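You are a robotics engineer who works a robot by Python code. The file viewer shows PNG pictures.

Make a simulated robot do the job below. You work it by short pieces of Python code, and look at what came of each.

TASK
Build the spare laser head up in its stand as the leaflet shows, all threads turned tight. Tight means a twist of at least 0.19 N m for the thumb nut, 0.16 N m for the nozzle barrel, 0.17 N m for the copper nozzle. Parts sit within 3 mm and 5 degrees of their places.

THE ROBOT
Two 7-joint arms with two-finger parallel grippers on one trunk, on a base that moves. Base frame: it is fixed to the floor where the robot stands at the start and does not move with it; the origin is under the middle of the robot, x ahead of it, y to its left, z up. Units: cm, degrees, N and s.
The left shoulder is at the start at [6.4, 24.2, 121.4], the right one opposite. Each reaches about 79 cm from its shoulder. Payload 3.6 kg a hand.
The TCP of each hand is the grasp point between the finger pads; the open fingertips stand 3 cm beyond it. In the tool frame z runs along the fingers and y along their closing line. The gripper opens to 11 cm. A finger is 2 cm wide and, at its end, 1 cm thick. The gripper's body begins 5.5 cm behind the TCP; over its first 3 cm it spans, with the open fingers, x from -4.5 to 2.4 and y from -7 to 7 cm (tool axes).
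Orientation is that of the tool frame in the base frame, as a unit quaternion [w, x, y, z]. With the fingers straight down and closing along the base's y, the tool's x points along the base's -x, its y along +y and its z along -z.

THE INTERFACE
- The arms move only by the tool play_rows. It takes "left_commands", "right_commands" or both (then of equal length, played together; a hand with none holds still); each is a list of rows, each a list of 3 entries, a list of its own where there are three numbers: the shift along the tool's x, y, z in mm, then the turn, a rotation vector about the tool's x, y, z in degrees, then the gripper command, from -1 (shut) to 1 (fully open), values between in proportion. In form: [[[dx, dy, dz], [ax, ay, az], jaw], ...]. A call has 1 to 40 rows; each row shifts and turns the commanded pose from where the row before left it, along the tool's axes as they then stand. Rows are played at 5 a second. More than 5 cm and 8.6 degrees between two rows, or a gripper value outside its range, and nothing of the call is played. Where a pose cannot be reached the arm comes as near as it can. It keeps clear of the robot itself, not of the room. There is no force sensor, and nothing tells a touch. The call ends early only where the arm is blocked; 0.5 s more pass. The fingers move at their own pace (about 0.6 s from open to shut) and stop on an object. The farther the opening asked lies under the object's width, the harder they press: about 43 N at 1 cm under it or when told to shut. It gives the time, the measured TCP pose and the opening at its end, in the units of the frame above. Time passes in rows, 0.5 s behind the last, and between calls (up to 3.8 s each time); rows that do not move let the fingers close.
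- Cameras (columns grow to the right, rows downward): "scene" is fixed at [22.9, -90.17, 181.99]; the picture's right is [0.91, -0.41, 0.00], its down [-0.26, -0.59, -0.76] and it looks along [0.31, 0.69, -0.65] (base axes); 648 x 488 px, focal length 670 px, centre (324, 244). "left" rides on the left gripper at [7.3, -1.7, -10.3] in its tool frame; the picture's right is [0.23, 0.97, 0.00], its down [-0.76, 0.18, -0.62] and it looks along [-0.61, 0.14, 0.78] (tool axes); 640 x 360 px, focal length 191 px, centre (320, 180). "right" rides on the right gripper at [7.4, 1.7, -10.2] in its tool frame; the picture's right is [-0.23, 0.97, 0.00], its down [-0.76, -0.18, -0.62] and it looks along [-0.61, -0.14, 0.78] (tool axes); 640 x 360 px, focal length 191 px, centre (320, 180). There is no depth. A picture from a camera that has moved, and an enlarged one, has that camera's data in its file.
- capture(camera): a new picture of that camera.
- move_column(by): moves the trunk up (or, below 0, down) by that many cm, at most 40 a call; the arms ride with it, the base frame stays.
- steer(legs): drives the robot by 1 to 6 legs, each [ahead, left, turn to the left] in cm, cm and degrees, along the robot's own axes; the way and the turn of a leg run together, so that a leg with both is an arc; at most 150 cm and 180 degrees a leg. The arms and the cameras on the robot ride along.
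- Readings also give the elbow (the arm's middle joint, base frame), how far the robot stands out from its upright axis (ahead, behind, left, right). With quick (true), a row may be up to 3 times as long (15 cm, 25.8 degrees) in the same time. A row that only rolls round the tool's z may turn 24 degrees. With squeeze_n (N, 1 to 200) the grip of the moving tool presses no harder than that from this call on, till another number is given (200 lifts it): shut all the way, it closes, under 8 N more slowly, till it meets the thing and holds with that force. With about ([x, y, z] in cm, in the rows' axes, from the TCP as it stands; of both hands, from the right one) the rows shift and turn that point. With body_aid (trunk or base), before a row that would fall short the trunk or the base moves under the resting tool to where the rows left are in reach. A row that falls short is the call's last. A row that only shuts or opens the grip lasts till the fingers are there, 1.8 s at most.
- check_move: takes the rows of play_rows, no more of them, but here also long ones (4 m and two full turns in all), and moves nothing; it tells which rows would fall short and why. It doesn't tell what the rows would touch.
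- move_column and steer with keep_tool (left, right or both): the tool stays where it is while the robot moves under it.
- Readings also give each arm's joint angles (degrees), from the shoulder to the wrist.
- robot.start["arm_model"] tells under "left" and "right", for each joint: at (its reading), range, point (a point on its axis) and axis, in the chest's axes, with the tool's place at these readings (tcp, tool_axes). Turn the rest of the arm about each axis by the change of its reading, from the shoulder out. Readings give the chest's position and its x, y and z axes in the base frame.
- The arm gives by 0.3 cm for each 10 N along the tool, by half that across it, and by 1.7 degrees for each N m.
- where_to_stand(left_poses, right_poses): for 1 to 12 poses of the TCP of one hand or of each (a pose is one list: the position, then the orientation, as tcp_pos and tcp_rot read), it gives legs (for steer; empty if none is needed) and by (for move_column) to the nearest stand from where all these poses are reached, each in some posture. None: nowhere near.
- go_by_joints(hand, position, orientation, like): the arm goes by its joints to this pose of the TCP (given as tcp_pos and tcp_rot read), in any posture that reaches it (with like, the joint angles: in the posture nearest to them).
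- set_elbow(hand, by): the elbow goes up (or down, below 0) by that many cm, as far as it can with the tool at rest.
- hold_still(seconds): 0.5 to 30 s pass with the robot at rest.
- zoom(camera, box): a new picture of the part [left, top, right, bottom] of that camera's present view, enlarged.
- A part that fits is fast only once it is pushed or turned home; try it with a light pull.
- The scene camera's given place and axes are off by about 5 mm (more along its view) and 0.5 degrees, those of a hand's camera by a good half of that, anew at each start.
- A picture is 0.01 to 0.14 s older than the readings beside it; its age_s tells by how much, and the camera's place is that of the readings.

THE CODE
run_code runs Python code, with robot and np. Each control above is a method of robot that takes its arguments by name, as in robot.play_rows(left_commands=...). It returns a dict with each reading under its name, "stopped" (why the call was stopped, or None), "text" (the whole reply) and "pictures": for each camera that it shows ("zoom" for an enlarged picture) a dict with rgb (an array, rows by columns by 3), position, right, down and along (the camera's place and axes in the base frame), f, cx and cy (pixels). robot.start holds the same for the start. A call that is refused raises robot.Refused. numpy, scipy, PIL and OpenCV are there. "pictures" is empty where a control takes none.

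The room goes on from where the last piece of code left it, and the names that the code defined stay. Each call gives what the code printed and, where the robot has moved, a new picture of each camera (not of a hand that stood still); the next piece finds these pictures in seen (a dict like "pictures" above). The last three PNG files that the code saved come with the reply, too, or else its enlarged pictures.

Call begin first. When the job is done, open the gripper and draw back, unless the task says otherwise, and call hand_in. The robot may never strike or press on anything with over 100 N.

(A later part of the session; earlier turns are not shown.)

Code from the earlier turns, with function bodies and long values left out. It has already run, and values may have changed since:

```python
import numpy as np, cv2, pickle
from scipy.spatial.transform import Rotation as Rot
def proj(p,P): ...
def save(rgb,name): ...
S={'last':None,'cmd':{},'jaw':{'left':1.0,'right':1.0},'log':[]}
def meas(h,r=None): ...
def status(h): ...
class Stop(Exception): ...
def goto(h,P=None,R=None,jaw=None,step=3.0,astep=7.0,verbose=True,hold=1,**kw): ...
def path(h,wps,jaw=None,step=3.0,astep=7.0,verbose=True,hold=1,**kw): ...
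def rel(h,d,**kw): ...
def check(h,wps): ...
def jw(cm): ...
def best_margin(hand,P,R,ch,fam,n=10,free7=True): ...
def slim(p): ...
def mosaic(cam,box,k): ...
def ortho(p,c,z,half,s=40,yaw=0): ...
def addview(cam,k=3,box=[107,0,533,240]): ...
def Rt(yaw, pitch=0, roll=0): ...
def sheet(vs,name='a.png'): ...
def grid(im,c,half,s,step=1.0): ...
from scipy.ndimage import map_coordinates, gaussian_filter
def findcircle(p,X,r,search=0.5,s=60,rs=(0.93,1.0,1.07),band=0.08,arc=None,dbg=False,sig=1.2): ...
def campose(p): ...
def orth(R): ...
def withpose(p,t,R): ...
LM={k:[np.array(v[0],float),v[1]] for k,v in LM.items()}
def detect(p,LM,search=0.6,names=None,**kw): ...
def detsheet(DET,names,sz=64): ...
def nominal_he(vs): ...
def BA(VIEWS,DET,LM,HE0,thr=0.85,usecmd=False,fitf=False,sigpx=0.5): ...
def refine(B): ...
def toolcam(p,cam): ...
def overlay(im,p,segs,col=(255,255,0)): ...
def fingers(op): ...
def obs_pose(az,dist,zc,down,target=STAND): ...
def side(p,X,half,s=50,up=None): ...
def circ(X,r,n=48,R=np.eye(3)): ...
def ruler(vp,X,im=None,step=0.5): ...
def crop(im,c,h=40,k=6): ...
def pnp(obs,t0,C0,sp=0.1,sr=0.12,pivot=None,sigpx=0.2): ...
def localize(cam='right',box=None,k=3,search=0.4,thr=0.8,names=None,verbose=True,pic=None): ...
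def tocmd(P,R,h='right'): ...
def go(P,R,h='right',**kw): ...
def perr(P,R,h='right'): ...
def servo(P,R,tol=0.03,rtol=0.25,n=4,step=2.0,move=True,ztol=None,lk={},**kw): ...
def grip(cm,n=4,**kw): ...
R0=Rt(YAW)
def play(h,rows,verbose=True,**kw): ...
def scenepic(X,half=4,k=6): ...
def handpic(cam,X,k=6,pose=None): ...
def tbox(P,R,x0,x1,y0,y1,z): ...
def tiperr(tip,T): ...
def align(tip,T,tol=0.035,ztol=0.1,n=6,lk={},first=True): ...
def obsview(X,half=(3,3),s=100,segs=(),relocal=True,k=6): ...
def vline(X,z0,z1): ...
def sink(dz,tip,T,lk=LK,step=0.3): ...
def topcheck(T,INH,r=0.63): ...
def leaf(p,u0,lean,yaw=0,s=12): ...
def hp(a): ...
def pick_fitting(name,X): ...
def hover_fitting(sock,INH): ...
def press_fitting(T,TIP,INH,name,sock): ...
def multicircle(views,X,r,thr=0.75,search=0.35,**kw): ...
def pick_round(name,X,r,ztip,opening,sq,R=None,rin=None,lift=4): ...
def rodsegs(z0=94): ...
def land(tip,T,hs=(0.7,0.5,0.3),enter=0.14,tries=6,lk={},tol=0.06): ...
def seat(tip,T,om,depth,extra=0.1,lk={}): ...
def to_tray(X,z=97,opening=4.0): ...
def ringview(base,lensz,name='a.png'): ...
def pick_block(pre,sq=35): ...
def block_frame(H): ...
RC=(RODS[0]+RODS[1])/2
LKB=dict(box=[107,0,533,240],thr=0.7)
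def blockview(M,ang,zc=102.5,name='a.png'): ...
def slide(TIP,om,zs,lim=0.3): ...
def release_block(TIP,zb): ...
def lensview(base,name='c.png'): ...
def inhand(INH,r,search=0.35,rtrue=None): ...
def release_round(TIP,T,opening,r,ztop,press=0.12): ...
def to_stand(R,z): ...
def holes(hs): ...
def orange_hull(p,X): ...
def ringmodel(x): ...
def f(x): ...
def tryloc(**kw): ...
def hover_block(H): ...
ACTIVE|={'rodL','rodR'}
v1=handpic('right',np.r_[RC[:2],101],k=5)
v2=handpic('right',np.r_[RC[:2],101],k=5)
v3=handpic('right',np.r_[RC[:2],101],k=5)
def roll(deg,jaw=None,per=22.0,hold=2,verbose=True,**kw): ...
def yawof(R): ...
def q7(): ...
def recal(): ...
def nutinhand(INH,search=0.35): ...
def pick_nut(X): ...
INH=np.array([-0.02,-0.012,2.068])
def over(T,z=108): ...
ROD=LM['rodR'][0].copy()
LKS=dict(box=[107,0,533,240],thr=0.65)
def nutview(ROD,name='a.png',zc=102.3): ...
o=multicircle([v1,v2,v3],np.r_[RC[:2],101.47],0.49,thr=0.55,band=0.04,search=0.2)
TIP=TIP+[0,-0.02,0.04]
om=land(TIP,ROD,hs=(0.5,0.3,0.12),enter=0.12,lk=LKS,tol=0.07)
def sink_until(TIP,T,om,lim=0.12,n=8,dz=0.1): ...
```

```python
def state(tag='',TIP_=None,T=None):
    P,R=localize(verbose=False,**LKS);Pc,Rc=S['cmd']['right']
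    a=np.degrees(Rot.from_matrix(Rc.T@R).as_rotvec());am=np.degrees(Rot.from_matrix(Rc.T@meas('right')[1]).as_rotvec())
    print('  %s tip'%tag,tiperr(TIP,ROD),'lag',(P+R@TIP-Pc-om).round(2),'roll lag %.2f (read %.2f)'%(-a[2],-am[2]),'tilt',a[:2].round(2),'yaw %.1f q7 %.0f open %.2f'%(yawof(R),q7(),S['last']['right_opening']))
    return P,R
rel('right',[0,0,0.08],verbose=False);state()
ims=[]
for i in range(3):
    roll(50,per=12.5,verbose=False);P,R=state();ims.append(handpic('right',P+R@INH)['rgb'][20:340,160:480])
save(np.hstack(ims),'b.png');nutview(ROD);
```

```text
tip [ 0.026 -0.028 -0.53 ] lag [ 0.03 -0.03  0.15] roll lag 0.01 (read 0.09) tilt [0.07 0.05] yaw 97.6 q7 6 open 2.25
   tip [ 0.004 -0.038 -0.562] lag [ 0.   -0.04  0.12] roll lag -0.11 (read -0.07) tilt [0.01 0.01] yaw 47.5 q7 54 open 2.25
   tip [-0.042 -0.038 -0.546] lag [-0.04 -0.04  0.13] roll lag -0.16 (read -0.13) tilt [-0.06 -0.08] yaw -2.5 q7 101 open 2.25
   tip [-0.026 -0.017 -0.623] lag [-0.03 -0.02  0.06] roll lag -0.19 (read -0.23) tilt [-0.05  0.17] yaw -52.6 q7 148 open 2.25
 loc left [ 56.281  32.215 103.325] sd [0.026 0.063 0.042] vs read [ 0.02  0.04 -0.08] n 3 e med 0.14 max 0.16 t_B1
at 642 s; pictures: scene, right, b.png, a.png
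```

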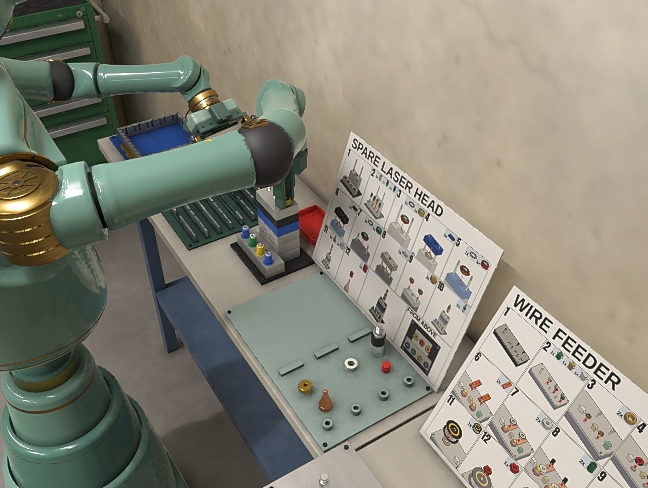

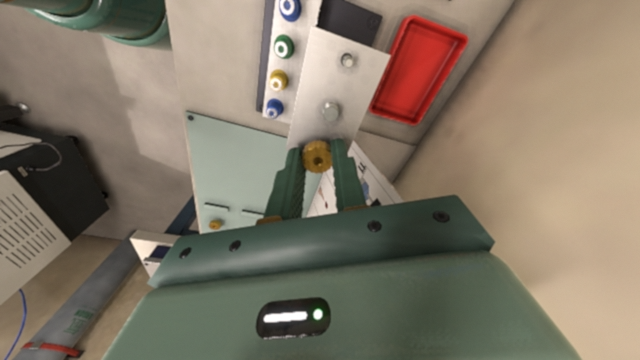

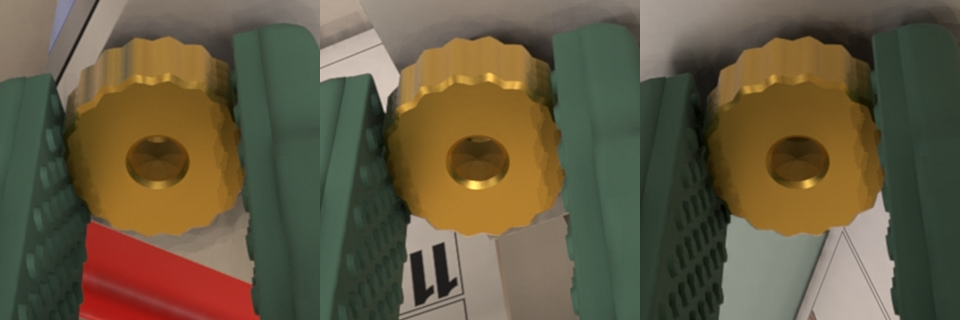

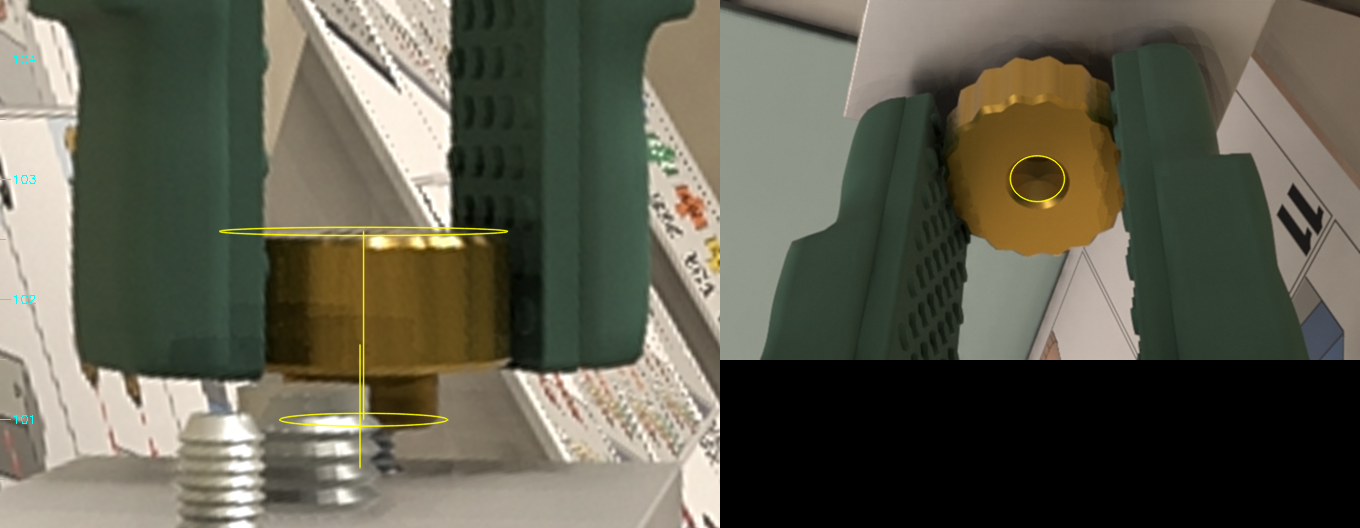

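```python
def stroke(opening,sq,back=300,fwd=300,dz=0.0,per=20):
    grip(opening,4,verbose=False)
    if dz: rel('right',[0,0,dz],verbose=False,hold=1)
    roll(-back,verbose=False);grip(None,6,squeeze_n=sq,verbose=False)
    r=roll(fwd,per=per,verbose=False)
def nutpic(ROD):
    vp=obsview(np.r_[ROD[:2],101.6],(1.6,1.3),120);return vp['im']
ims=[]
stroke(3.1,20,dz=0.22);P,R=state();ims.append(nutpic(ROD))
stroke(3.1,20);P,R=state();ims.append(nutpic(ROD))
save(np.hstack(ims),'a.png');save(handpic('right',P+R@INH)['rgb'],'b.png')
```

```text
tip [-0.055  0.038 -0.664] lag [-0.05  0.04 -0.2 ] roll lag -0.20 (read -0.18) tilt [-0.07  0.39] yaw -52.6 q7 149 open 2.33
 loc left [ 56.328  32.282 103.324] sd [0.026 0.063 0.042] vs read [ 0.04  0.06 -0.07] n 3 e med 0.16 max 0.17 t_G
   tip [ 0.005 -0.062 -0.56 ] lag [ 0.   -0.06 -0.1 ] roll lag -0.11 (read -0.07) tilt [0.13 0.32] yaw -52.5 q7 148 open 2.35
 loc left [ 56.327  32.241 103.326] sd [0.026 0.063 0.042] vs read [ 0.04  0.06 -0.07] n 3 e med 0.09 max 0.19 t_B1
at 663 s; pictures: scene, a.png, b.png
```

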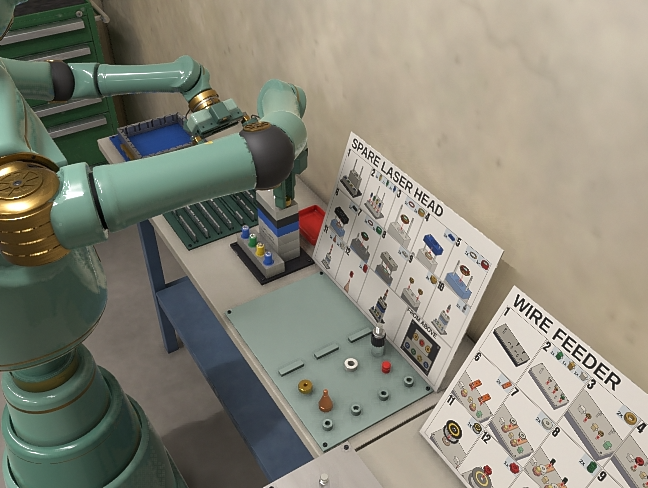

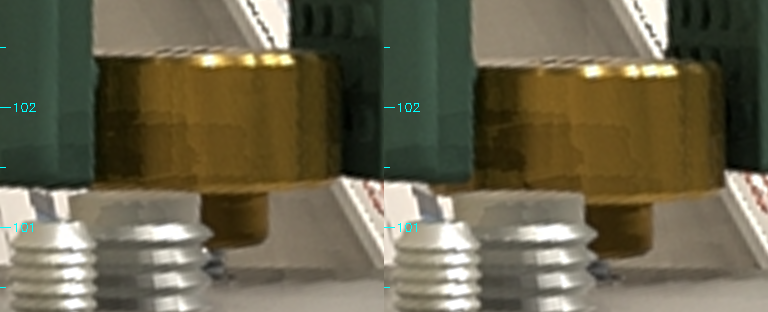

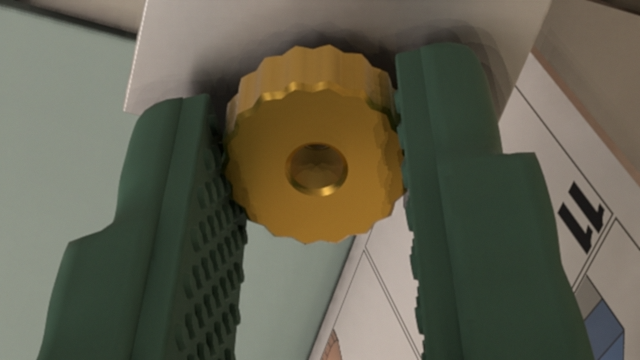

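```python
def knurl(zt,N=18,r=1.195,ctr=None,arc=(-55,55)):
    """phase of the knurl in the tool frame, from the far rim; zt = height of the rim in the world"""
    P,R=S['true_right'];X=np.r_[(P[:2] if ctr is None else ctr[:2]),zt];p=handpic('right',X)
    d=findcircle(p,X,r,0.2,band=0.12,sig=2.5,rs=(1,));C=d['C'] if d else X
    th=np.radians(np.arange(arc[0],arc[1],0.5));y=np.radians(yawof(R));rr=np.arange(r-0.18,r+0.18,0.005)
    Pp=C+np.stack([np.cos(th+y)[:,None]*rr,np.sin(th+y)[:,None]*rr,0*th[:,None]*rr],-1)
    uv=(proj(p,Pp)-.5).astype(np.float32);im=cv2.remap(p['rgb'],uv[...,0],uv[...,1],cv2.INTER_LINEAR).astype(float)
    g=gaussian_filter(np.abs(np.gradient(gaussian_filter(im,(1,2,0)),axis=1)).sum(2),(1,1));e=rr[g.argmax(1)]
    e=e-np.polyval(np.polyfit(th,e,2),th);c=(e*np.exp(-1j*N*th)*np.hanning(len(th))).sum()
    return np.degrees(-np.angle(c))/N,abs(c)/len(th)*4,p
print(knurl(102.3)[:2])
stroke(3.1,12,fwd=140);state();print(knurl(102.25)[:2])
roll(160,per=20,verbose=False);state();print(knurl(102.22)[:2]);ims=[nutpic(ROD)]
stroke(3.1,12,fwd=140);state();print(knurl(102.2)[:2])
roll(160,per=20,verbose=False);state();print(knurl(102.15)[:2]);ims.append(nutpic(ROD))
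save(np.hstack(ims),'a.png')
```

```text
(np.float64(6.468845148644849), np.float64(0.0018714171777710574))
   tip [ 0.005  0.004 -0.494] lag [ 0.01  0.   -0.03] roll lag -0.17 (read -0.20) tilt [-0.23 -0.27] yaw 107.4 q7 -2 open 2.28
(np.float64(-0.3683416570984336), np.float64(0.027881595853794218))
   tip [-0.031 -0.007 -0.571] lag [-0.03 -0.01 -0.11] roll lag -0.09 (read -0.07) tilt [0.02 0.34] yaw -52.5 q7 149 open 2.28
(np.float64(4.557156938287947), np.float64(0.015825068146361365))
 loc left [ 56.32   32.255 103.321] sd [0.026 0.063 0.042] vs read [ 0.03  0.07 -0.07] n 3 e med 0.15 max 0.16 t_B1
   tip [ 0.029 -0.023 -0.564] lag [ 0.03 -0.02 -0.1 ] roll lag -0.30 (read -0.36) tilt [-0.27 -0.13] yaw 107.3 q7 -2 open 2.37
(np.float64(2.6248117310046424), np.float64(0.028179116047289846))
   tip [-0.015 -0.051 -0.605] lag [-0.02 -0.05 -0.14] roll lag -0.30 (read -0.33) tilt [ 0.26 -0.09] yaw -52.7 q7 149 open 2.28
(np.float64(-9.165377092527415), np.float64(0.04347924983543553))
 loc left [ 56.348  32.232 103.308] sd [0.026 0.063 0.042] vs read [ 0.04  0.06 -0.07] n 3 e med 0.17 max 0.45 t_G
at 685 s; pictures: scene, a.png
```

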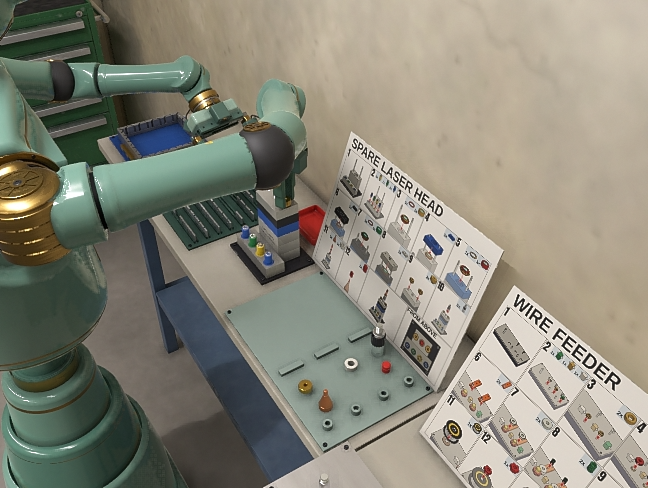

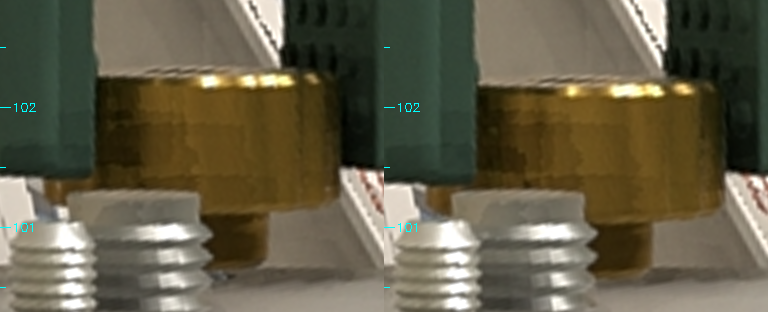

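```python
def knurl(zt,ctr,N=18,r=1.195,arc=(-60,60),col='gold'):
    """phase of the knurl in the WORLD frame (deg, clockwise positive), from the far rim"""
    P,R=S['true_right'];X=np.r_[ctr[:2],zt];p=handpic('right',X)
    th=np.radians(np.arange(arc[0],arc[1],0.5)+yawof(R));rr=np.arange(r-0.25,r+0.25,0.005)
    Pp=X+np.stack([np.cos(th)[:,None]*rr,np.sin(th)[:,None]*rr,0*th[:,None]*rr],-1)
    uv=(proj(p,Pp)-.5).astype(np.float32);im=cv2.remap(p['rgb'],uv[...,0],uv[...,1],cv2.INTER_LINEAR).astype(float)
    sat=(im[...,0]-im[...,2])/(im[...,0]+im[...,2]+10);lo=np.median(sat[:,-12:]);hi=np.median(sat[:,:12])
    e=np.clip((sat-lo)/(hi-lo+1e-6),0,1);e=(e>0.5).sum(1)*0.005
    t=th-th.mean();e=e-np.polyval(np.polyfit(t,e,2),t);c=(e*np.exp(-1j*N*th)*np.hanning(len(th))).sum()
    return np.degrees(np.angle(c))/N,abs(c)/len(th)*4,ortho(p,X,zt,r+0.4,60)
def probe(steps,zt,ctr,**kw):
    ims=[]
    for a in steps:
        if a: roll(a,per=6,hold=3,verbose=False)
        P,R=localize(verbose=False,**LKS);Pc,Rc=S['cmd']['right'];ph,amp,im=knurl(zt,ctr,**kw);ims.append(im)
        lagr=-np.degrees(Rot.from_matrix(Rc.T@R).as_rotvec())[2]
        print('  step %5.1f yaw %7.2f rolllag %5.2f phase %6.2f amp %.3f open %.2f'%(a,yawof(R),lagr,ph,amp,S['last']['right_opening']))
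    return ims
grip(3.1,4,verbose=False);roll(-130,verbose=False);grip(None,6,squeeze_n=12,verbose=False)
ims=probe([0,7,7,7,7,7,7,7],102.13,ROD);save(np.hstack(ims),'a.png')
```

```text
step   0.0 yaw   77.63 rolllag  0.02 phase   3.40 amp 0.026 open 2.40
  step   7.0 yaw   70.50 rolllag -0.11 phase   9.84 amp 0.027 open 2.40
  step   7.0 yaw   63.50 rolllag -0.11 phase  -3.51 amp 0.027 open 2.40
  step   7.0 yaw   56.88 rolllag  0.27 phase   2.84 amp 0.028 open 2.40
  step   7.0 yaw   49.60 rolllag -0.01 phase  -9.81 amp 0.029 open 2.40
  step   7.0 yaw   42.55 rolllag -0.06 phase  -2.70 amp 0.028 open 2.40
  step   7.0 yaw   35.54 rolllag -0.07 phase   3.98 amp 0.028 open 2.40
  step   7.0 yaw   28.62 rolllag  0.01 phase  -8.90 amp 0.028 open 2.40
at 698 s; pictures: scene, right, a.png
```

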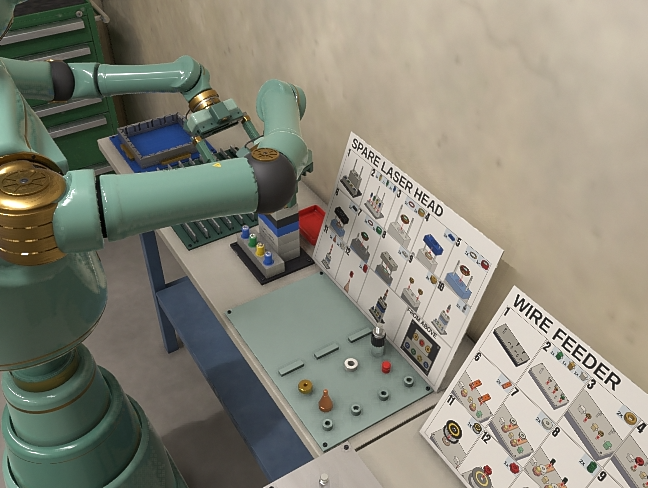

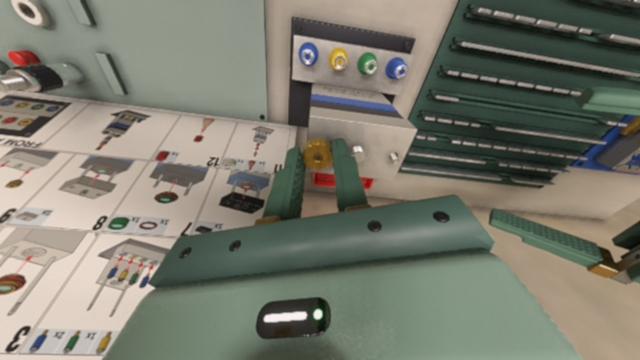

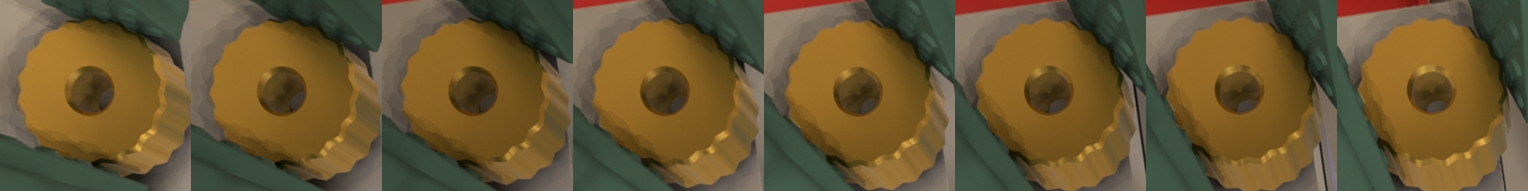

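```python
def wrap(a,per): return (a+per/2)%per-per/2
def run_until_slip(zt,ctr,opening,sq,step=27,N=18,maxn=14,back=200,**kw):
    per=360/N
    def ph():
        P,R=localize(verbose=False,**LKS);Pc,Rc=S['cmd']['right'];o=knurl(zt,ctr,N=N,**kw)
        return o[0],o[1],yawof(R),-np.degrees(Rot.from_matrix(Rc.T@R).as_rotvec())[2]
    p0=ph()
    for i in range(maxn):
        if q7()+step>160:
            grip(opening,4,verbose=False);roll(-back,verbose=False);grip(None,6,squeeze_n=sq,verbose=False);p0=ph();print('  regrip')
        roll(step,per=9,hold=3,verbose=False);p1=ph();miss=wrap(wrap(p0[2]-p1[2],360)-(p1[0]-p0[0]),per)
        print('  yaw %7.1f phase %6.2f amp %.3f miss %5.1f rolllag %5.2f open %.2f'%(p1[2],p1[0],p1[1],miss,p1[3],S['last']['right_opening']));p0=p1
        if abs(miss)>2.5: return True
    return False
print(run_until_slip(102.1,ROD,3.1,12))
save(nutpic(ROD),'a.png')
```

```text
yaw     1.5 phase  -2.77 amp 0.027 miss   1.0 rolllag -0.10 open 2.40
  yaw   -25.4 phase  -8.37 amp 0.028 miss  -7.5 rolllag  0.01 open 2.37
True
 loc left [ 56.333  32.222 103.319] sd [0.026 0.063 0.042] vs read [ 0.03  0.06 -0.08] n 3 e med 0.16 max 0.29 t_G
at 701 s; pictures: scene, right, a.png
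```

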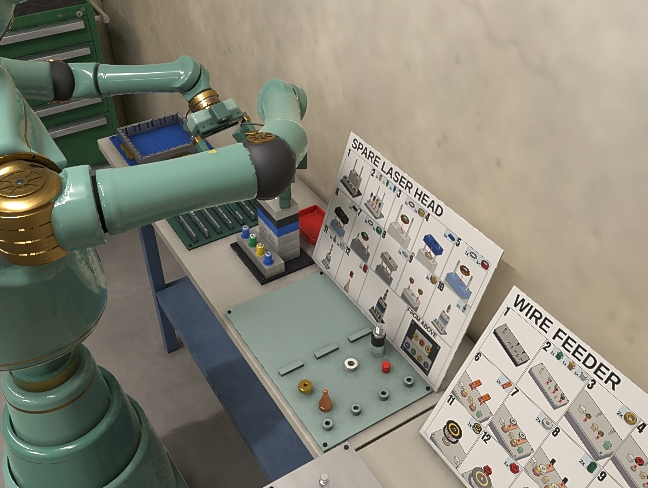

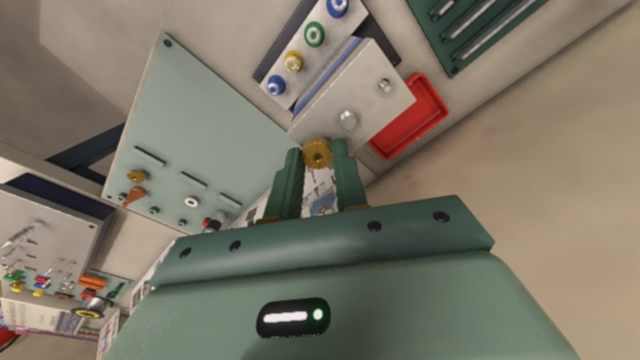

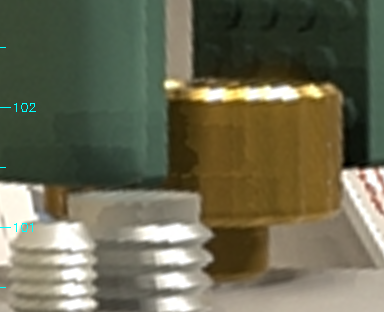

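```python
grip(3.1,4,verbose=False);roll(-110,verbose=False)
print('free');probe([3,3,3,3,3,3],102.1,ROD)
grip(None,6,squeeze_n=12,verbose=False)
print('12 N');probe([0,3,3,3,3,3,3,3],102.1,ROD)
grip(None,5,squeeze_n=25,verbose=False)
print('25 N');ims=probe([0,3,3,3,3,3,3,3,3],102.1,ROD);save(np.hstack(ims),'a.png')
```

```text
free
  step   3.0 yaw   81.80 rolllag  0.19 phase  -7.29 amp 0.026 open 3.07
  step   3.0 yaw   78.52 rolllag -0.09 phase  -6.91 amp 0.025 open 3.07
  step   3.0 yaw   75.54 rolllag -0.07 phase  -7.45 amp 0.026 open 3.07
  step   3.0 yaw   72.62 rolllag  0.00 phase  -6.95 amp 0.026 open 3.07
  step   3.0 yaw   69.59 rolllag -0.02 phase  -8.05 amp 0.027 open 3.07
  step   3.0 yaw   66.78 rolllag  0.17 phase  -7.32 amp 0.026 open 3.07
12 N
  step   0.0 yaw   66.81 rolllag  0.20 phase  -7.82 amp 0.026 open 2.34
  step   3.0 yaw   63.85 rolllag  0.24 phase  -5.76 amp 0.027 open 2.34
  step   3.0 yaw   60.87 rolllag  0.26 phase  -2.79 amp 0.028 open 2.34
  step   3.0 yaw   57.64 rolllag  0.03 phase   0.38 amp 0.028 open 2.36
  step   3.0 yaw   54.50 rolllag -0.11 phase   1.33 amp 0.026 open 2.37
  step   3.0 yaw   51.73 rolllag  0.12 phase   2.03 amp 0.028 open 2.39
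  step   3.0 yaw   48.55 rolllag -0.06 phase   2.04 amp 0.028 open 2.40
  step   3.0 yaw   45.52 rolllag -0.09 phase   2.60 amp 0.029 open 2.40
25 N
  step   0.0 yaw   45.60 rolllag -0.01 phase   2.40 amp 0.028 open 2.35
  step   3.0 yaw   42.44 rolllag -0.17 phase   5.79 amp 0.029 open 2.35
  step   3.0 yaw   39.76 rolllag  0.15 phase   7.79 amp 0.029 open 2.35
  step   3.0 yaw   36.88 rolllag  0.27 phase  -9.43 amp 0.028 open 2.35
  step   3.0 yaw   33.55 rolllag -0.06 phase  -5.75 amp 0.028 open 2.35
  step   3.0 yaw   30.60 rolllag -0.01 phase  -2.98 amp 0.028 open 2.35
  step   3.0 yaw   27.48 rolllag -0.13 phase   0.33 amp 0.028 open 2.35
  step   3.0 yaw   24.71 rolllag  0.10 phase   2.55 amp 0.028 open 2.35
  step   3.0 yaw   21.68 rolllag  0.07 phase   5.83 amp 0.028 open 2.35
at 726 s; pictures: scene, right, a.png
```

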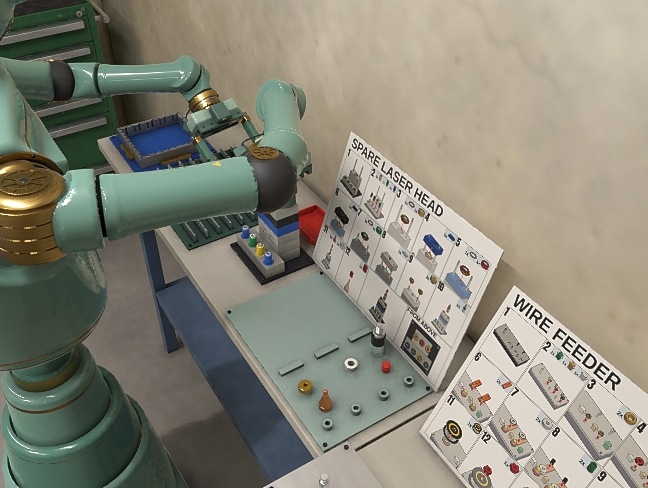

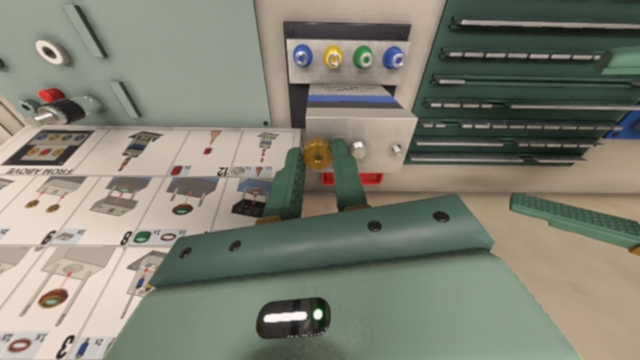

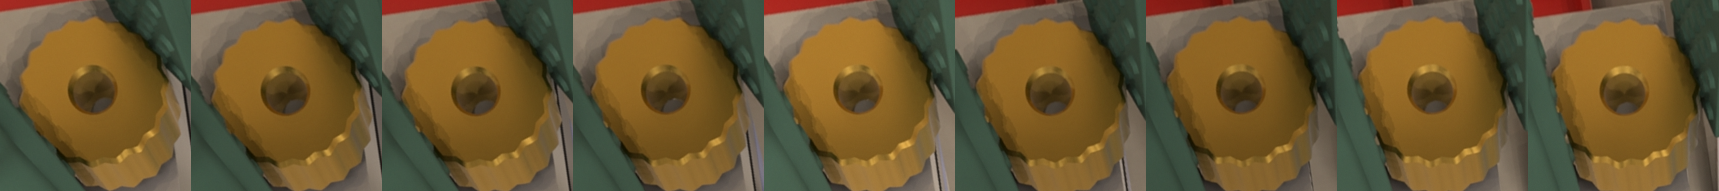

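```python
ims=probe([6]*12,102.1,ROD);save(np.hstack(ims[-8:]),'a.png')
```

```text
step   6.0 yaw   15.74 rolllag  0.13 phase  -9.68 amp 0.027 open 2.35
  step   6.0 yaw    9.58 rolllag -0.03 phase  -8.53 amp 0.027 open 2.37
  step   6.0 yaw    3.41 rolllag -0.20 phase  -8.25 amp 0.028 open 2.31
  step   6.0 yaw   -2.58 rolllag -0.19 phase  -7.38 amp 0.027 open 2.27
  step   6.0 yaw   -8.11 rolllag  0.28 phase  -2.76 amp 0.027 open 2.27
  step   6.0 yaw  -14.38 rolllag  0.01 phase   3.00 amp 0.028 open 2.27
  step   6.0 yaw  -20.20 rolllag  0.19 phase  -9.90 amp 0.027 open 2.27
  step   6.0 yaw  -26.30 rolllag  0.09 phase  -5.75 amp 0.028 open 2.27
  step   6.0 yaw  -32.19 rolllag  0.20 phase   0.06 amp 0.028 open 2.27
  step   6.0 yaw  -38.56 rolllag -0.17 phase   7.26 amp 0.026 open 2.27
  step   6.0 yaw  -44.33 rolllag  0.06 phase  -8.20 amp 0.028 open 2.27
  step   6.0 yaw  -50.29 rolllag  0.10 phase  -2.24 amp 0.028 open 2.27
at 736 s; pictures: scene, right, a.png
```

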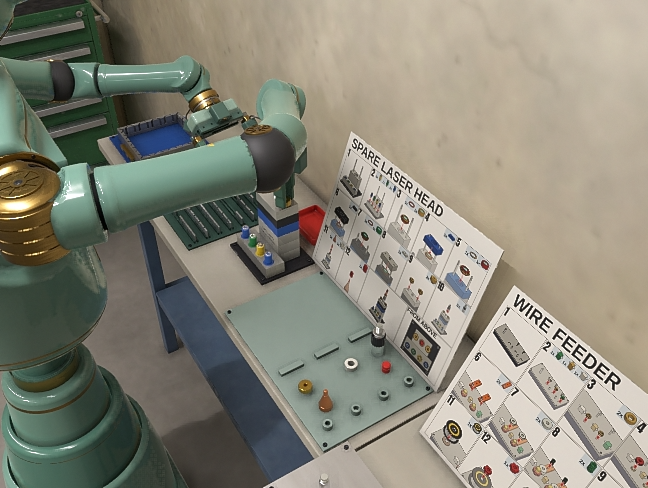

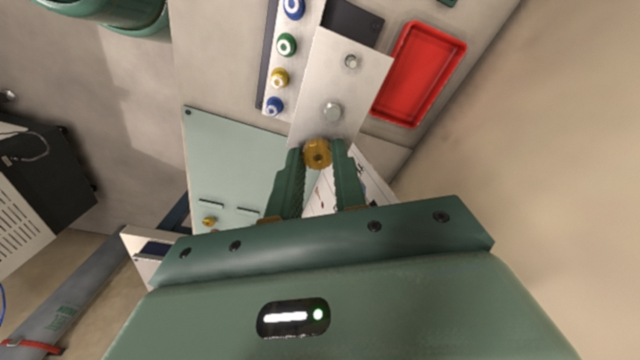

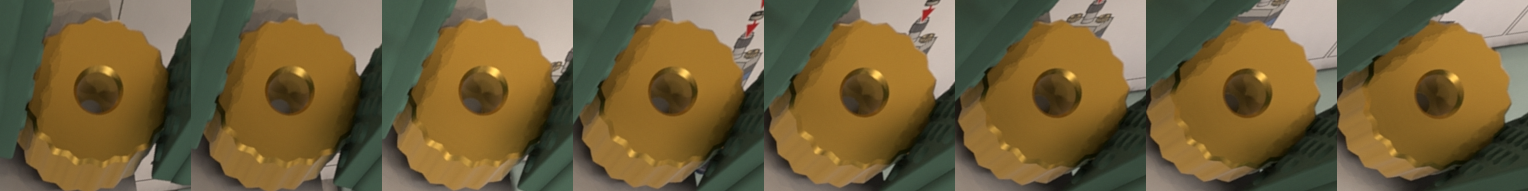

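```python
grip(3.1,4,verbose=False);roll(-180,verbose=False);grip(None,6,squeeze_n=25,verbose=False)
ims=probe([0]+[7]*16,102.1,ROD);save(nutpic(ROD),'a.png')
```

```text
step   0.0 yaw  129.65 rolllag  0.04 phase  -3.81 amp 0.029 open 2.27
  step   7.0 yaw  122.85 rolllag  0.24 phase   3.36 amp 0.029 open 2.27
  step   7.0 yaw  116.03 rolllag  0.42 phase  -9.84 amp 0.028 open 2.28
  step   7.0 yaw  108.94 rolllag  0.33 phase  -4.08 amp 0.027 open 2.28
  step   7.0 yaw  101.76 rolllag  0.15 phase   2.26 amp 0.027 open 2.28
  step   7.0 yaw   94.94 rolllag  0.33 phase   5.92 amp 0.026 open 2.27
  step   7.0 yaw   87.64 rolllag  0.03 phase   9.21 amp 0.027 open 2.32
  step   7.0 yaw   80.91 rolllag  0.30 phase  -9.70 amp 0.027 open 2.33
  step   7.0 yaw   73.90 rolllag  0.29 phase  -9.47 amp 0.026 open 2.35
  step   7.0 yaw   66.77 rolllag  0.16 phase  -9.93 amp 0.028 open 2.29
  step   7.0 yaw   59.92 rolllag  0.31 phase  -9.56 amp 0.027 open 2.29
  step   7.0 yaw   52.59 rolllag -0.02 phase  -5.49 amp 0.027 open 2.28
  step   7.0 yaw   45.82 rolllag  0.21 phase  -3.88 amp 0.028 open 2.33
  step   7.0 yaw   38.88 rolllag  0.27 phase  -3.23 amp 0.028 open 2.35
  step   7.0 yaw   31.68 rolllag  0.07 phase  -2.99 amp 0.028 open 2.34
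  step   7.0 yaw   24.33 rolllag -0.28 phase  -2.51 amp 0.028 open 2.29
  step   7.0 yaw   17.74 rolllag  0.13 phase  -1.73 amp 0.028 open 2.27
 loc left [ 56.345  32.223 103.313] sd [0.026 0.063 0.042] vs read [ 0.04  0.05 -0.08] n 3 e med 0.20 max 0.30 t_G
at 759 s; pictures: scene, right, a.png
```

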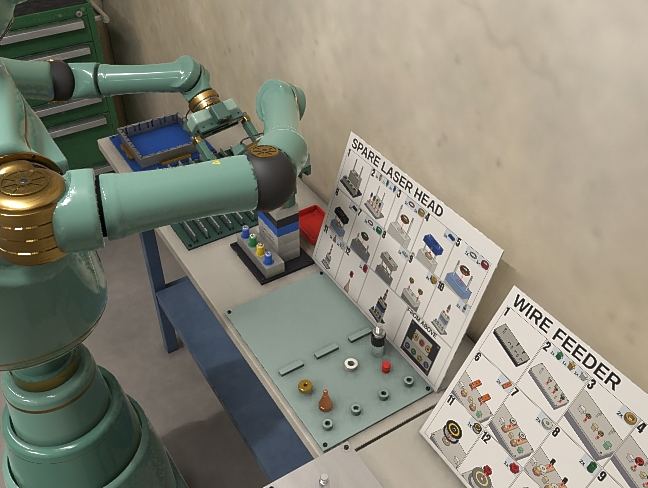

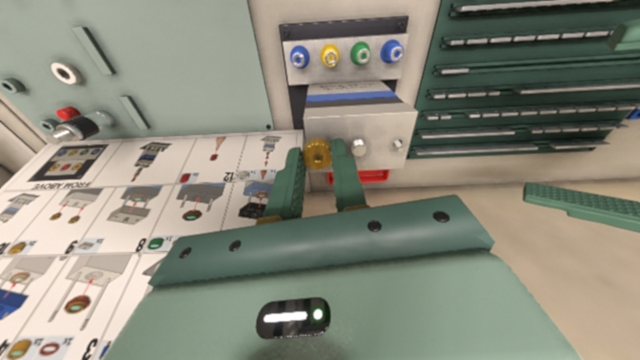

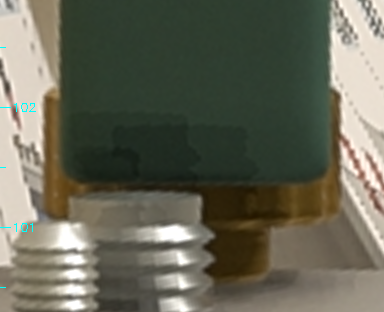

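```python
grip(3.1,4,verbose=False);roll(-120,verbose=False);grip(None,6,squeeze_n=200,verbose=False)
ims=probe([0]+[7]*20,102.1,ROD);save(nutpic(ROD),'a.png')
```

```text
step   0.0 yaw  137.55 rolllag -0.06 phase  -2.72 amp 0.029 open 2.28
  step   7.0 yaw  130.80 rolllag  0.19 phase  -1.05 amp 0.027 open 2.26
  step   7.0 yaw  123.98 rolllag  0.37 phase   1.43 amp 0.027 open 2.24
  step   7.0 yaw  116.69 rolllag  0.08 phase   6.46 amp 0.028 open 2.24
  step   7.0 yaw  109.70 rolllag  0.09 phase  -6.41 amp 0.028 open 2.25
  step   7.0 yaw  102.76 rolllag  0.15 phase   0.31 amp 0.028 open 2.25
  step   7.0 yaw   95.91 rolllag  0.30 phase   7.04 amp 0.029 open 2.25
  step   7.0 yaw   89.06 rolllag  0.45 phase  -5.68 amp 0.027 open 2.25
  step   7.0 yaw   81.94 rolllag  0.33 phase   1.51 amp 0.027 open 2.25
  step   7.0 yaw   74.95 rolllag  0.34 phase   8.05 amp 0.027 open 2.22
  step   7.0 yaw   68.05 rolllag  0.44 phase  -5.84 amp 0.028 open 2.22
  step   7.0 yaw   61.06 rolllag  0.45 phase   0.08 amp 0.026 open 2.22
  step   7.0 yaw   54.20 rolllag  0.59 phase   6.47 amp 0.028 open 2.28
  step   7.0 yaw   47.05 rolllag  0.44 phase   9.98 amp 0.029 open 2.26
  step   7.0 yaw   40.05 rolllag  0.44 phase  -9.17 amp 0.028 open 2.30
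  step   7.0 yaw   32.94 rolllag  0.33 phase  -7.97 amp 0.029 open 2.31
  step   7.0 yaw   25.99 rolllag  0.38 phase  -7.83 amp 0.028 open 2.30
  step   7.0 yaw   18.70 rolllag  0.09 phase  -7.40 amp 0.028 open 2.23
  step   7.0 yaw   12.17 rolllag  0.56 phase  -5.47 amp 0.028 open 2.23
  step   7.0 yaw    5.54 rolllag  0.93 phase  -5.56 amp 0.028 open 2.27
  step   7.0 yaw   -1.78 rolllag  0.61 phase  -6.11 amp 0.028 open 2.32
 loc left [ 56.349  32.22  103.313] sd [0.026 0.063 0.042] vs read [ 0.04  0.05 -0.08] n 3 e med 0.23 max 0.23 t_G
at 786 s; pictures: scene, right, a.png
```

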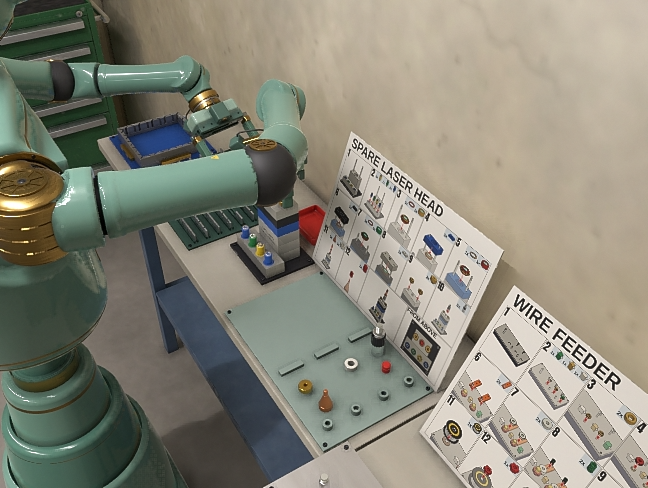

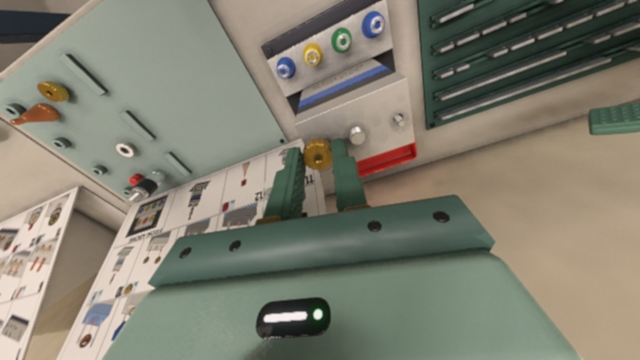

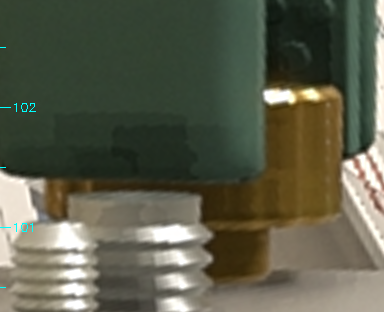

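```python
grip(3.1,4,verbose=False);rel('right',[0,0,3.3],step=1,hold=2,verbose=False)
goto('right',None,R0,hold=2);localize(**LKB);recal()
p=handpic('right',np.r_[RC[:2],101.5],k=5);save(p['rgb'],'c.png')
X=LM['nut1'][0]
to_tray(X,opening=3.5)
goto('right',tocmd([X[0],X[1],92.3],R0)[0],R0,step=1.5,hold=3,verbose=False);localize()
INH=pick_nut(X)
```

```text
right t=789.1 pos=[ 60.09  11.9  108.05] d=[-0.249  0.014 -0.039] drot=[ 0. -0.  0.] open=3.11 q=[94, 16, -96, 77, 124, -102, 94]
 loc right [ 60.191  11.942 108.106] sd [0.018 0.015 0.022] vs read [0.1  0.04 0.06] n 5 e med 0.23 max 0.45 t_Y
right t=792.9 pos=[ 50.03 -22.33  96.63] d=[-0.018 -0.115 -0.37 ] drot=[-0.01  0.11  0.  ] open=3.52 q=[78, 77, -99, 115, 100, -82, 66]
 loc right [ 49.969 -22.393  96.67 ] sd [0.017 0.02  0.021] vs read [-0.06 -0.06  0.04] n 2 e med 0.03 max 0.03 c_g
 loc right [ 49.866 -22.191  92.302] sd [0.02  0.021 0.033] vs read [ 0.05 -0.01 -0.03] n 2 e med 0.17 max 0.19 c_b1
  tip err [-0.182  0.024  0.757]
  tip err [ 0.03  -0.034  0.034]
 loc right [ 50.204 -22.148  90.073] sd [0.018 0.02  0.028] vs read [-0.02 -0.05 -0.14] n 2 e med 0.17 max 0.21 c_b1
  tip err [0.156 0.067 0.128]
  tip err [-0.078 -0.038 -0.021]
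  tip err [-0.001 -0.043  0.089]
  tip err [-0.016 -0.009 -0.016]
right t=801.3 pos=[ 50.12 -22.13  90.05] d=[-0.071 -0.035 -0.142] drot=[-0.01  0.11  0.  ] open=2.27 q=[70, 71, -100, 107, 91, -72, 63]
 loc right [ 50.089 -22.199  89.977] sd [0.018 0.02  0.028] vs read [-0.03 -0.07 -0.07] n 2 e med 0.14 max 0.16 c_b1
  nut [ 0.026 -0.019  2.067] r 1.182 hole [ 0.054 -0.003  2.067] r 0.339
right t=803.8 pos=[ 50.21 -22.13  94.42] d=[ 0.019 -0.035 -0.272] drot=[-0.01  0.11  0.  ] open=2.27 q=[74, 75, -98, 112, 97, -79, 65]
 loc right [ 50.116 -22.253  94.398] sd [0.021 0.022 0.035] vs read [-0.09 -0.12 -0.02] n 2 e med 0.11 max 0.12 c_b1
  nut [-0.003 -0.017  2.067] r 1.153 hole [ 0.064 -0.001  2.067] r 0.354
at 804 s; pictures: scene, right, c.png, a.png
```

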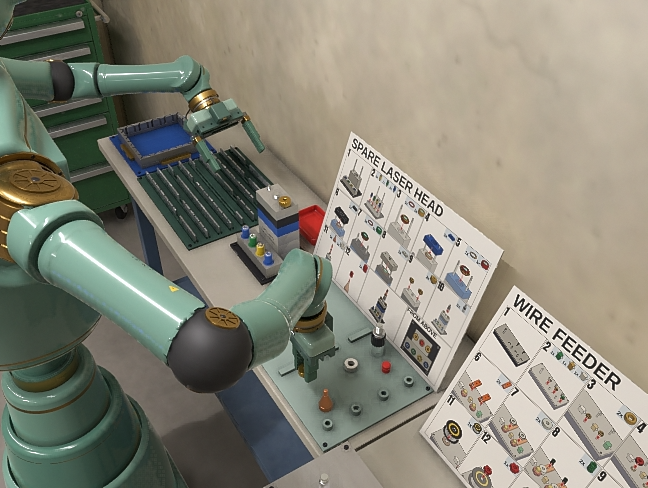

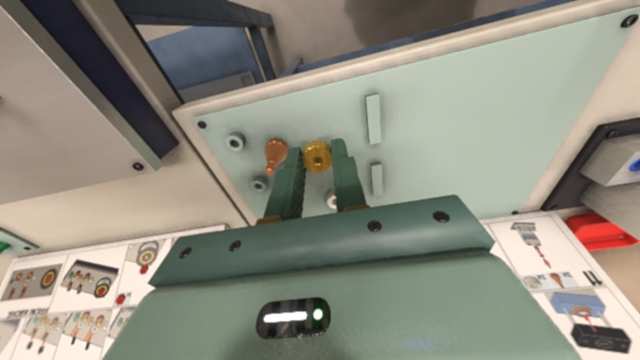

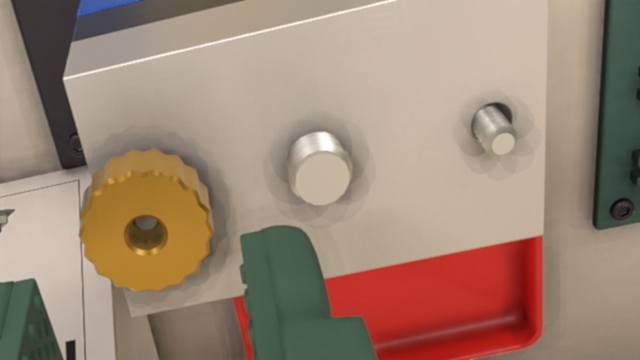

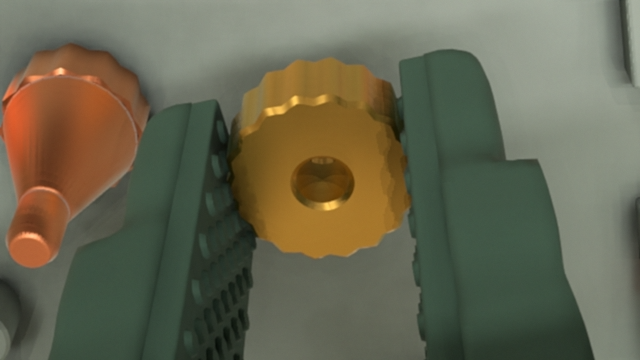

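```python
INH=np.array([0.055,-0.005,2.067]);TIP=INH+[0,-0.015,1.53]
ROD=LM['rodL'][0].copy();ACTIVE.discard('rodL')
over(ROD);roll(-90);localize(**LKS);nutinhand(INH)
align(TIP,ROD+[0,0,0.9],tol=0.06,ztol=0.2,n=3,first=False,lk=LKS)
nutview(ROD);
```

```text
right t=811.4 pos=[ 59.32  18.39 107.83] d=[-0.018 -0.038 -0.17 ] drot=[-0.01  0.11  0.  ] open=2.27 q=[94, 5, -95, 67, 124, -103, 95]
 loc right [ 59.262  18.485 107.863] sd [0.025 0.024 0.034] vs read [-0.06  0.1   0.03] n 4 e med 0.29 max 0.44 t_B1
right t=813.1 pos=[ 59.22  18.34 107.8 ] d=[-0.042 -0.145 -0.063] drot=[-0.02  0.32 -0.37] open=2.27 q=[85, 5, -81, 66, 118, -116, 11]
 loc right [ 59.305  18.415 107.821] sd [0.025 0.025 0.027] vs read [0.08 0.08 0.02] n 4 e med 0.24 max 0.54 t_Y
  nut [ 0.001 -0.024  2.067] r 1.163 hole [ 0.048 -0.037  2.067] r 0.361
  tip err [-0.025 -0.065  1.689]
  tip err [ 0.056  0.044 -0.048]
 loc left [ 56.332  32.261 103.323] sd [0.025 0.063 0.042] vs read [ 0.04  0.06 -0.07] n 3 e med 0.10 max 0.13 t_B1
at 814 s; pictures: scene, right, a.png
```

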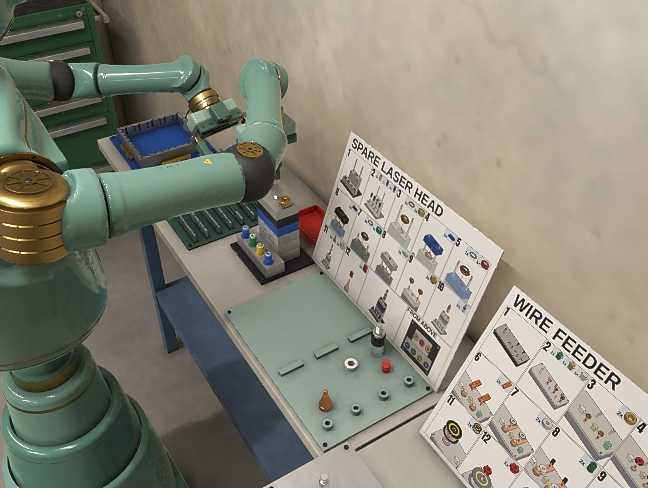

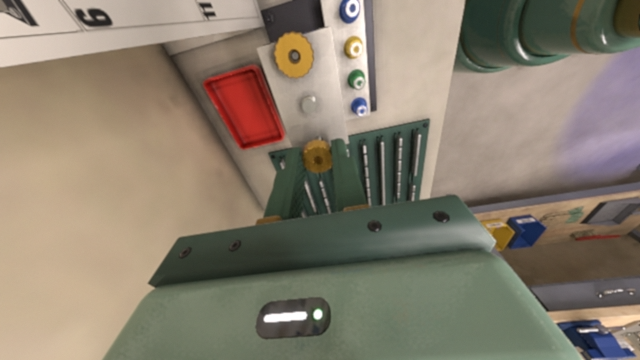

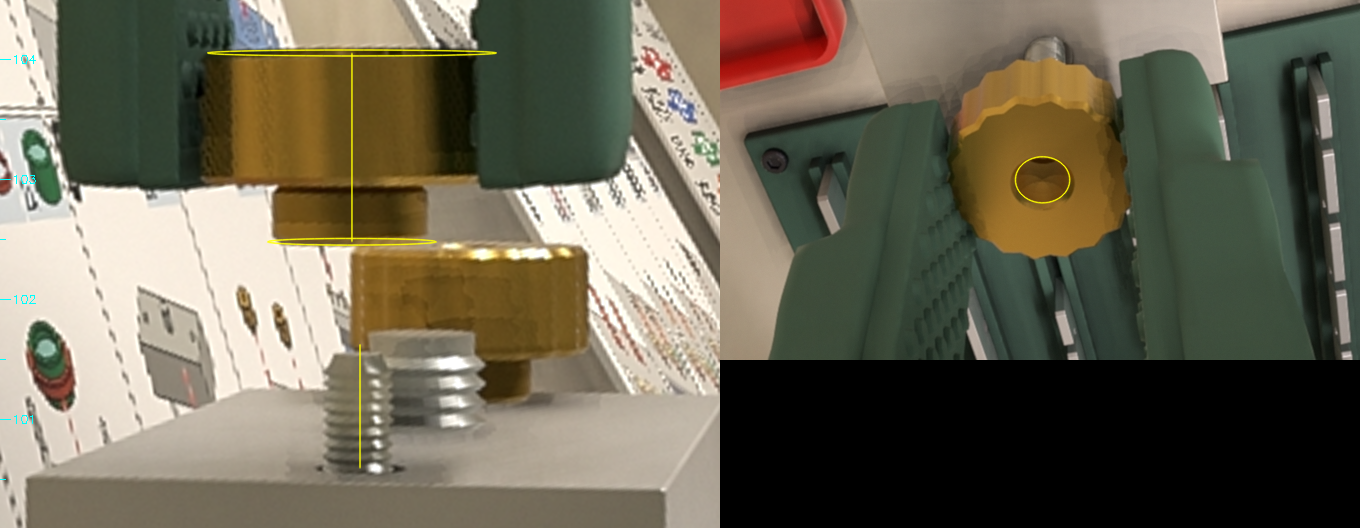

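```python
TIP=TIP+[0,0,-0.05]
om=land(TIP,ROD,hs=(0.5,0.3,0.12),enter=0.15,lk=LKS,tol=0.07)
sink_until(TIP,ROD,om,lim=0.13,dz=0.12)
ims=[nutpic(ROD)]
assert tiperr(TIP,ROD)[2]<-0.35
roll(140,per=12.5,verbose=False);state();ims.append(nutpic(ROD))
save(np.hstack(ims),'a.png')
```

```text
h 0.5 err [-0.017  0.024  0.573]
  h 0.3 err [-0.009 -0.066  0.308]
  h 0.12 err [-0.044 -0.002  0.136]
  try 0 err [-0.041 -0.023 -0.196] lag [-0.04 -0.02 -0.05]
  tip [-0.045 -0.024 -0.225] lag [-0.04 -0.02  0.05]
  tip [-0.059 -0.042 -0.283] lag [-0.06 -0.04  0.11]
  tip [-0.007 -0.014 -0.568] lag [-0.01 -0.01 -0.06]
  tip [-0.001 -0.022 -0.523] lag [-0.   -0.02  0.11]
  tip [-0.001 -0.017 -0.554] lag [-0.   -0.02  0.2 ]
 loc left [ 56.314  32.259 103.316] sd [0.025 0.063 0.042] vs read [ 0.03  0.07 -0.07] n 3 e med 0.18 max 0.18 t_G
   tip [-0.019  0.056 -0.452] lag [-0.02  0.06  0.3 ] roll lag -0.16 (read -0.11) tilt [0.03 0.11] yaw -42.3 q7 142 open 2.27
 loc left [ 56.303  32.207 103.317] sd [0.026 0.063 0.042] vs read [ 0.02  0.04 -0.09] n 3 e med 0.24 max 0.25 t_B1
at 826 s; pictures: scene, right, a.png
```

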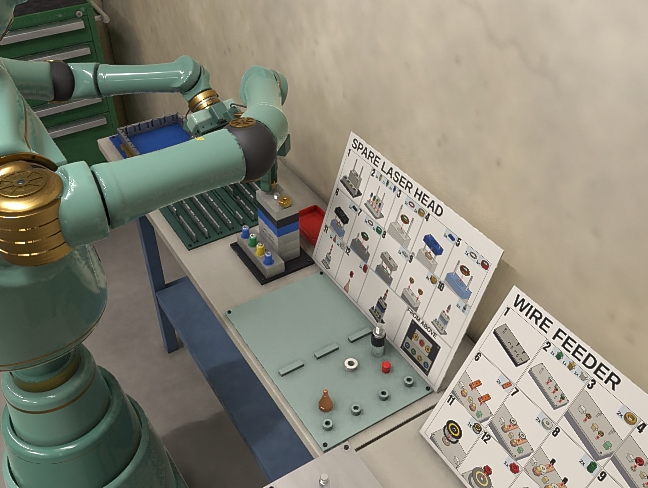

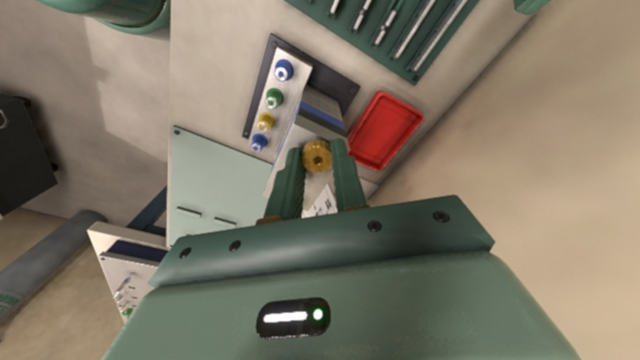

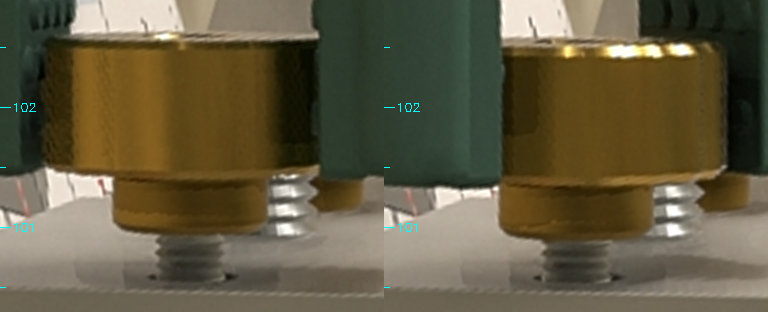

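```python
ims=[]
for i in range(4):
    stroke(3.1,20,dz=0.3 if i==0 else 0);P,R=state();ims.append(nutpic(ROD))
save(np.hstack(ims),'a.png')
```

```text
tip [-0.079  0.099 -0.438] lag [-0.08  0.1   0.01] roll lag -0.14 (read -0.11) tilt [0.15 0.29] yaw -42.2 q7 142 open 2.34
 loc left [ 56.351  32.252 103.298] sd [0.025 0.064 0.042] vs read [ 0.02  0.08 -0.06] n 3 e med 0.12 max 0.18 t_B1
   tip [-0.113  0.118 -0.422] lag [-0.11  0.12  0.03] roll lag -0.27 (read -0.22) tilt [ 0.02 -0.03] yaw -42.4 q7 143 open 2.33
 loc left [ 56.332  32.298 103.325] sd [0.025 0.063 0.042] vs read [ 0.03  0.07 -0.05] n 3 e med 0.14 max 0.19 t_B1
   tip [-0.067  0.08  -0.423] lag [-0.07  0.08  0.03] roll lag -0.18 (read -0.11) tilt [-0.16 -0.05] yaw -42.3 q7 142 open 2.29
 loc left [ 56.357  32.292 103.315] sd [0.026 0.064 0.042] vs read [ 0.03  0.08 -0.08] n 3 e med 0.18 max 0.20 t_B1
   tip [-0.011  0.031 -0.425] lag [-0.01  0.03  0.03] roll lag -0.21 (read -0.11) tilt [-0.15 -0.07] yaw -42.3 q7 143 open 2.32
 loc left [ 56.382  32.27  103.296] sd [0.025 0.063 0.042] vs read [-0.07  0.06 -0.07] n 3 e med 0.19 max 0.23 t_G
at 867 s; pictures: scene, a.png
```

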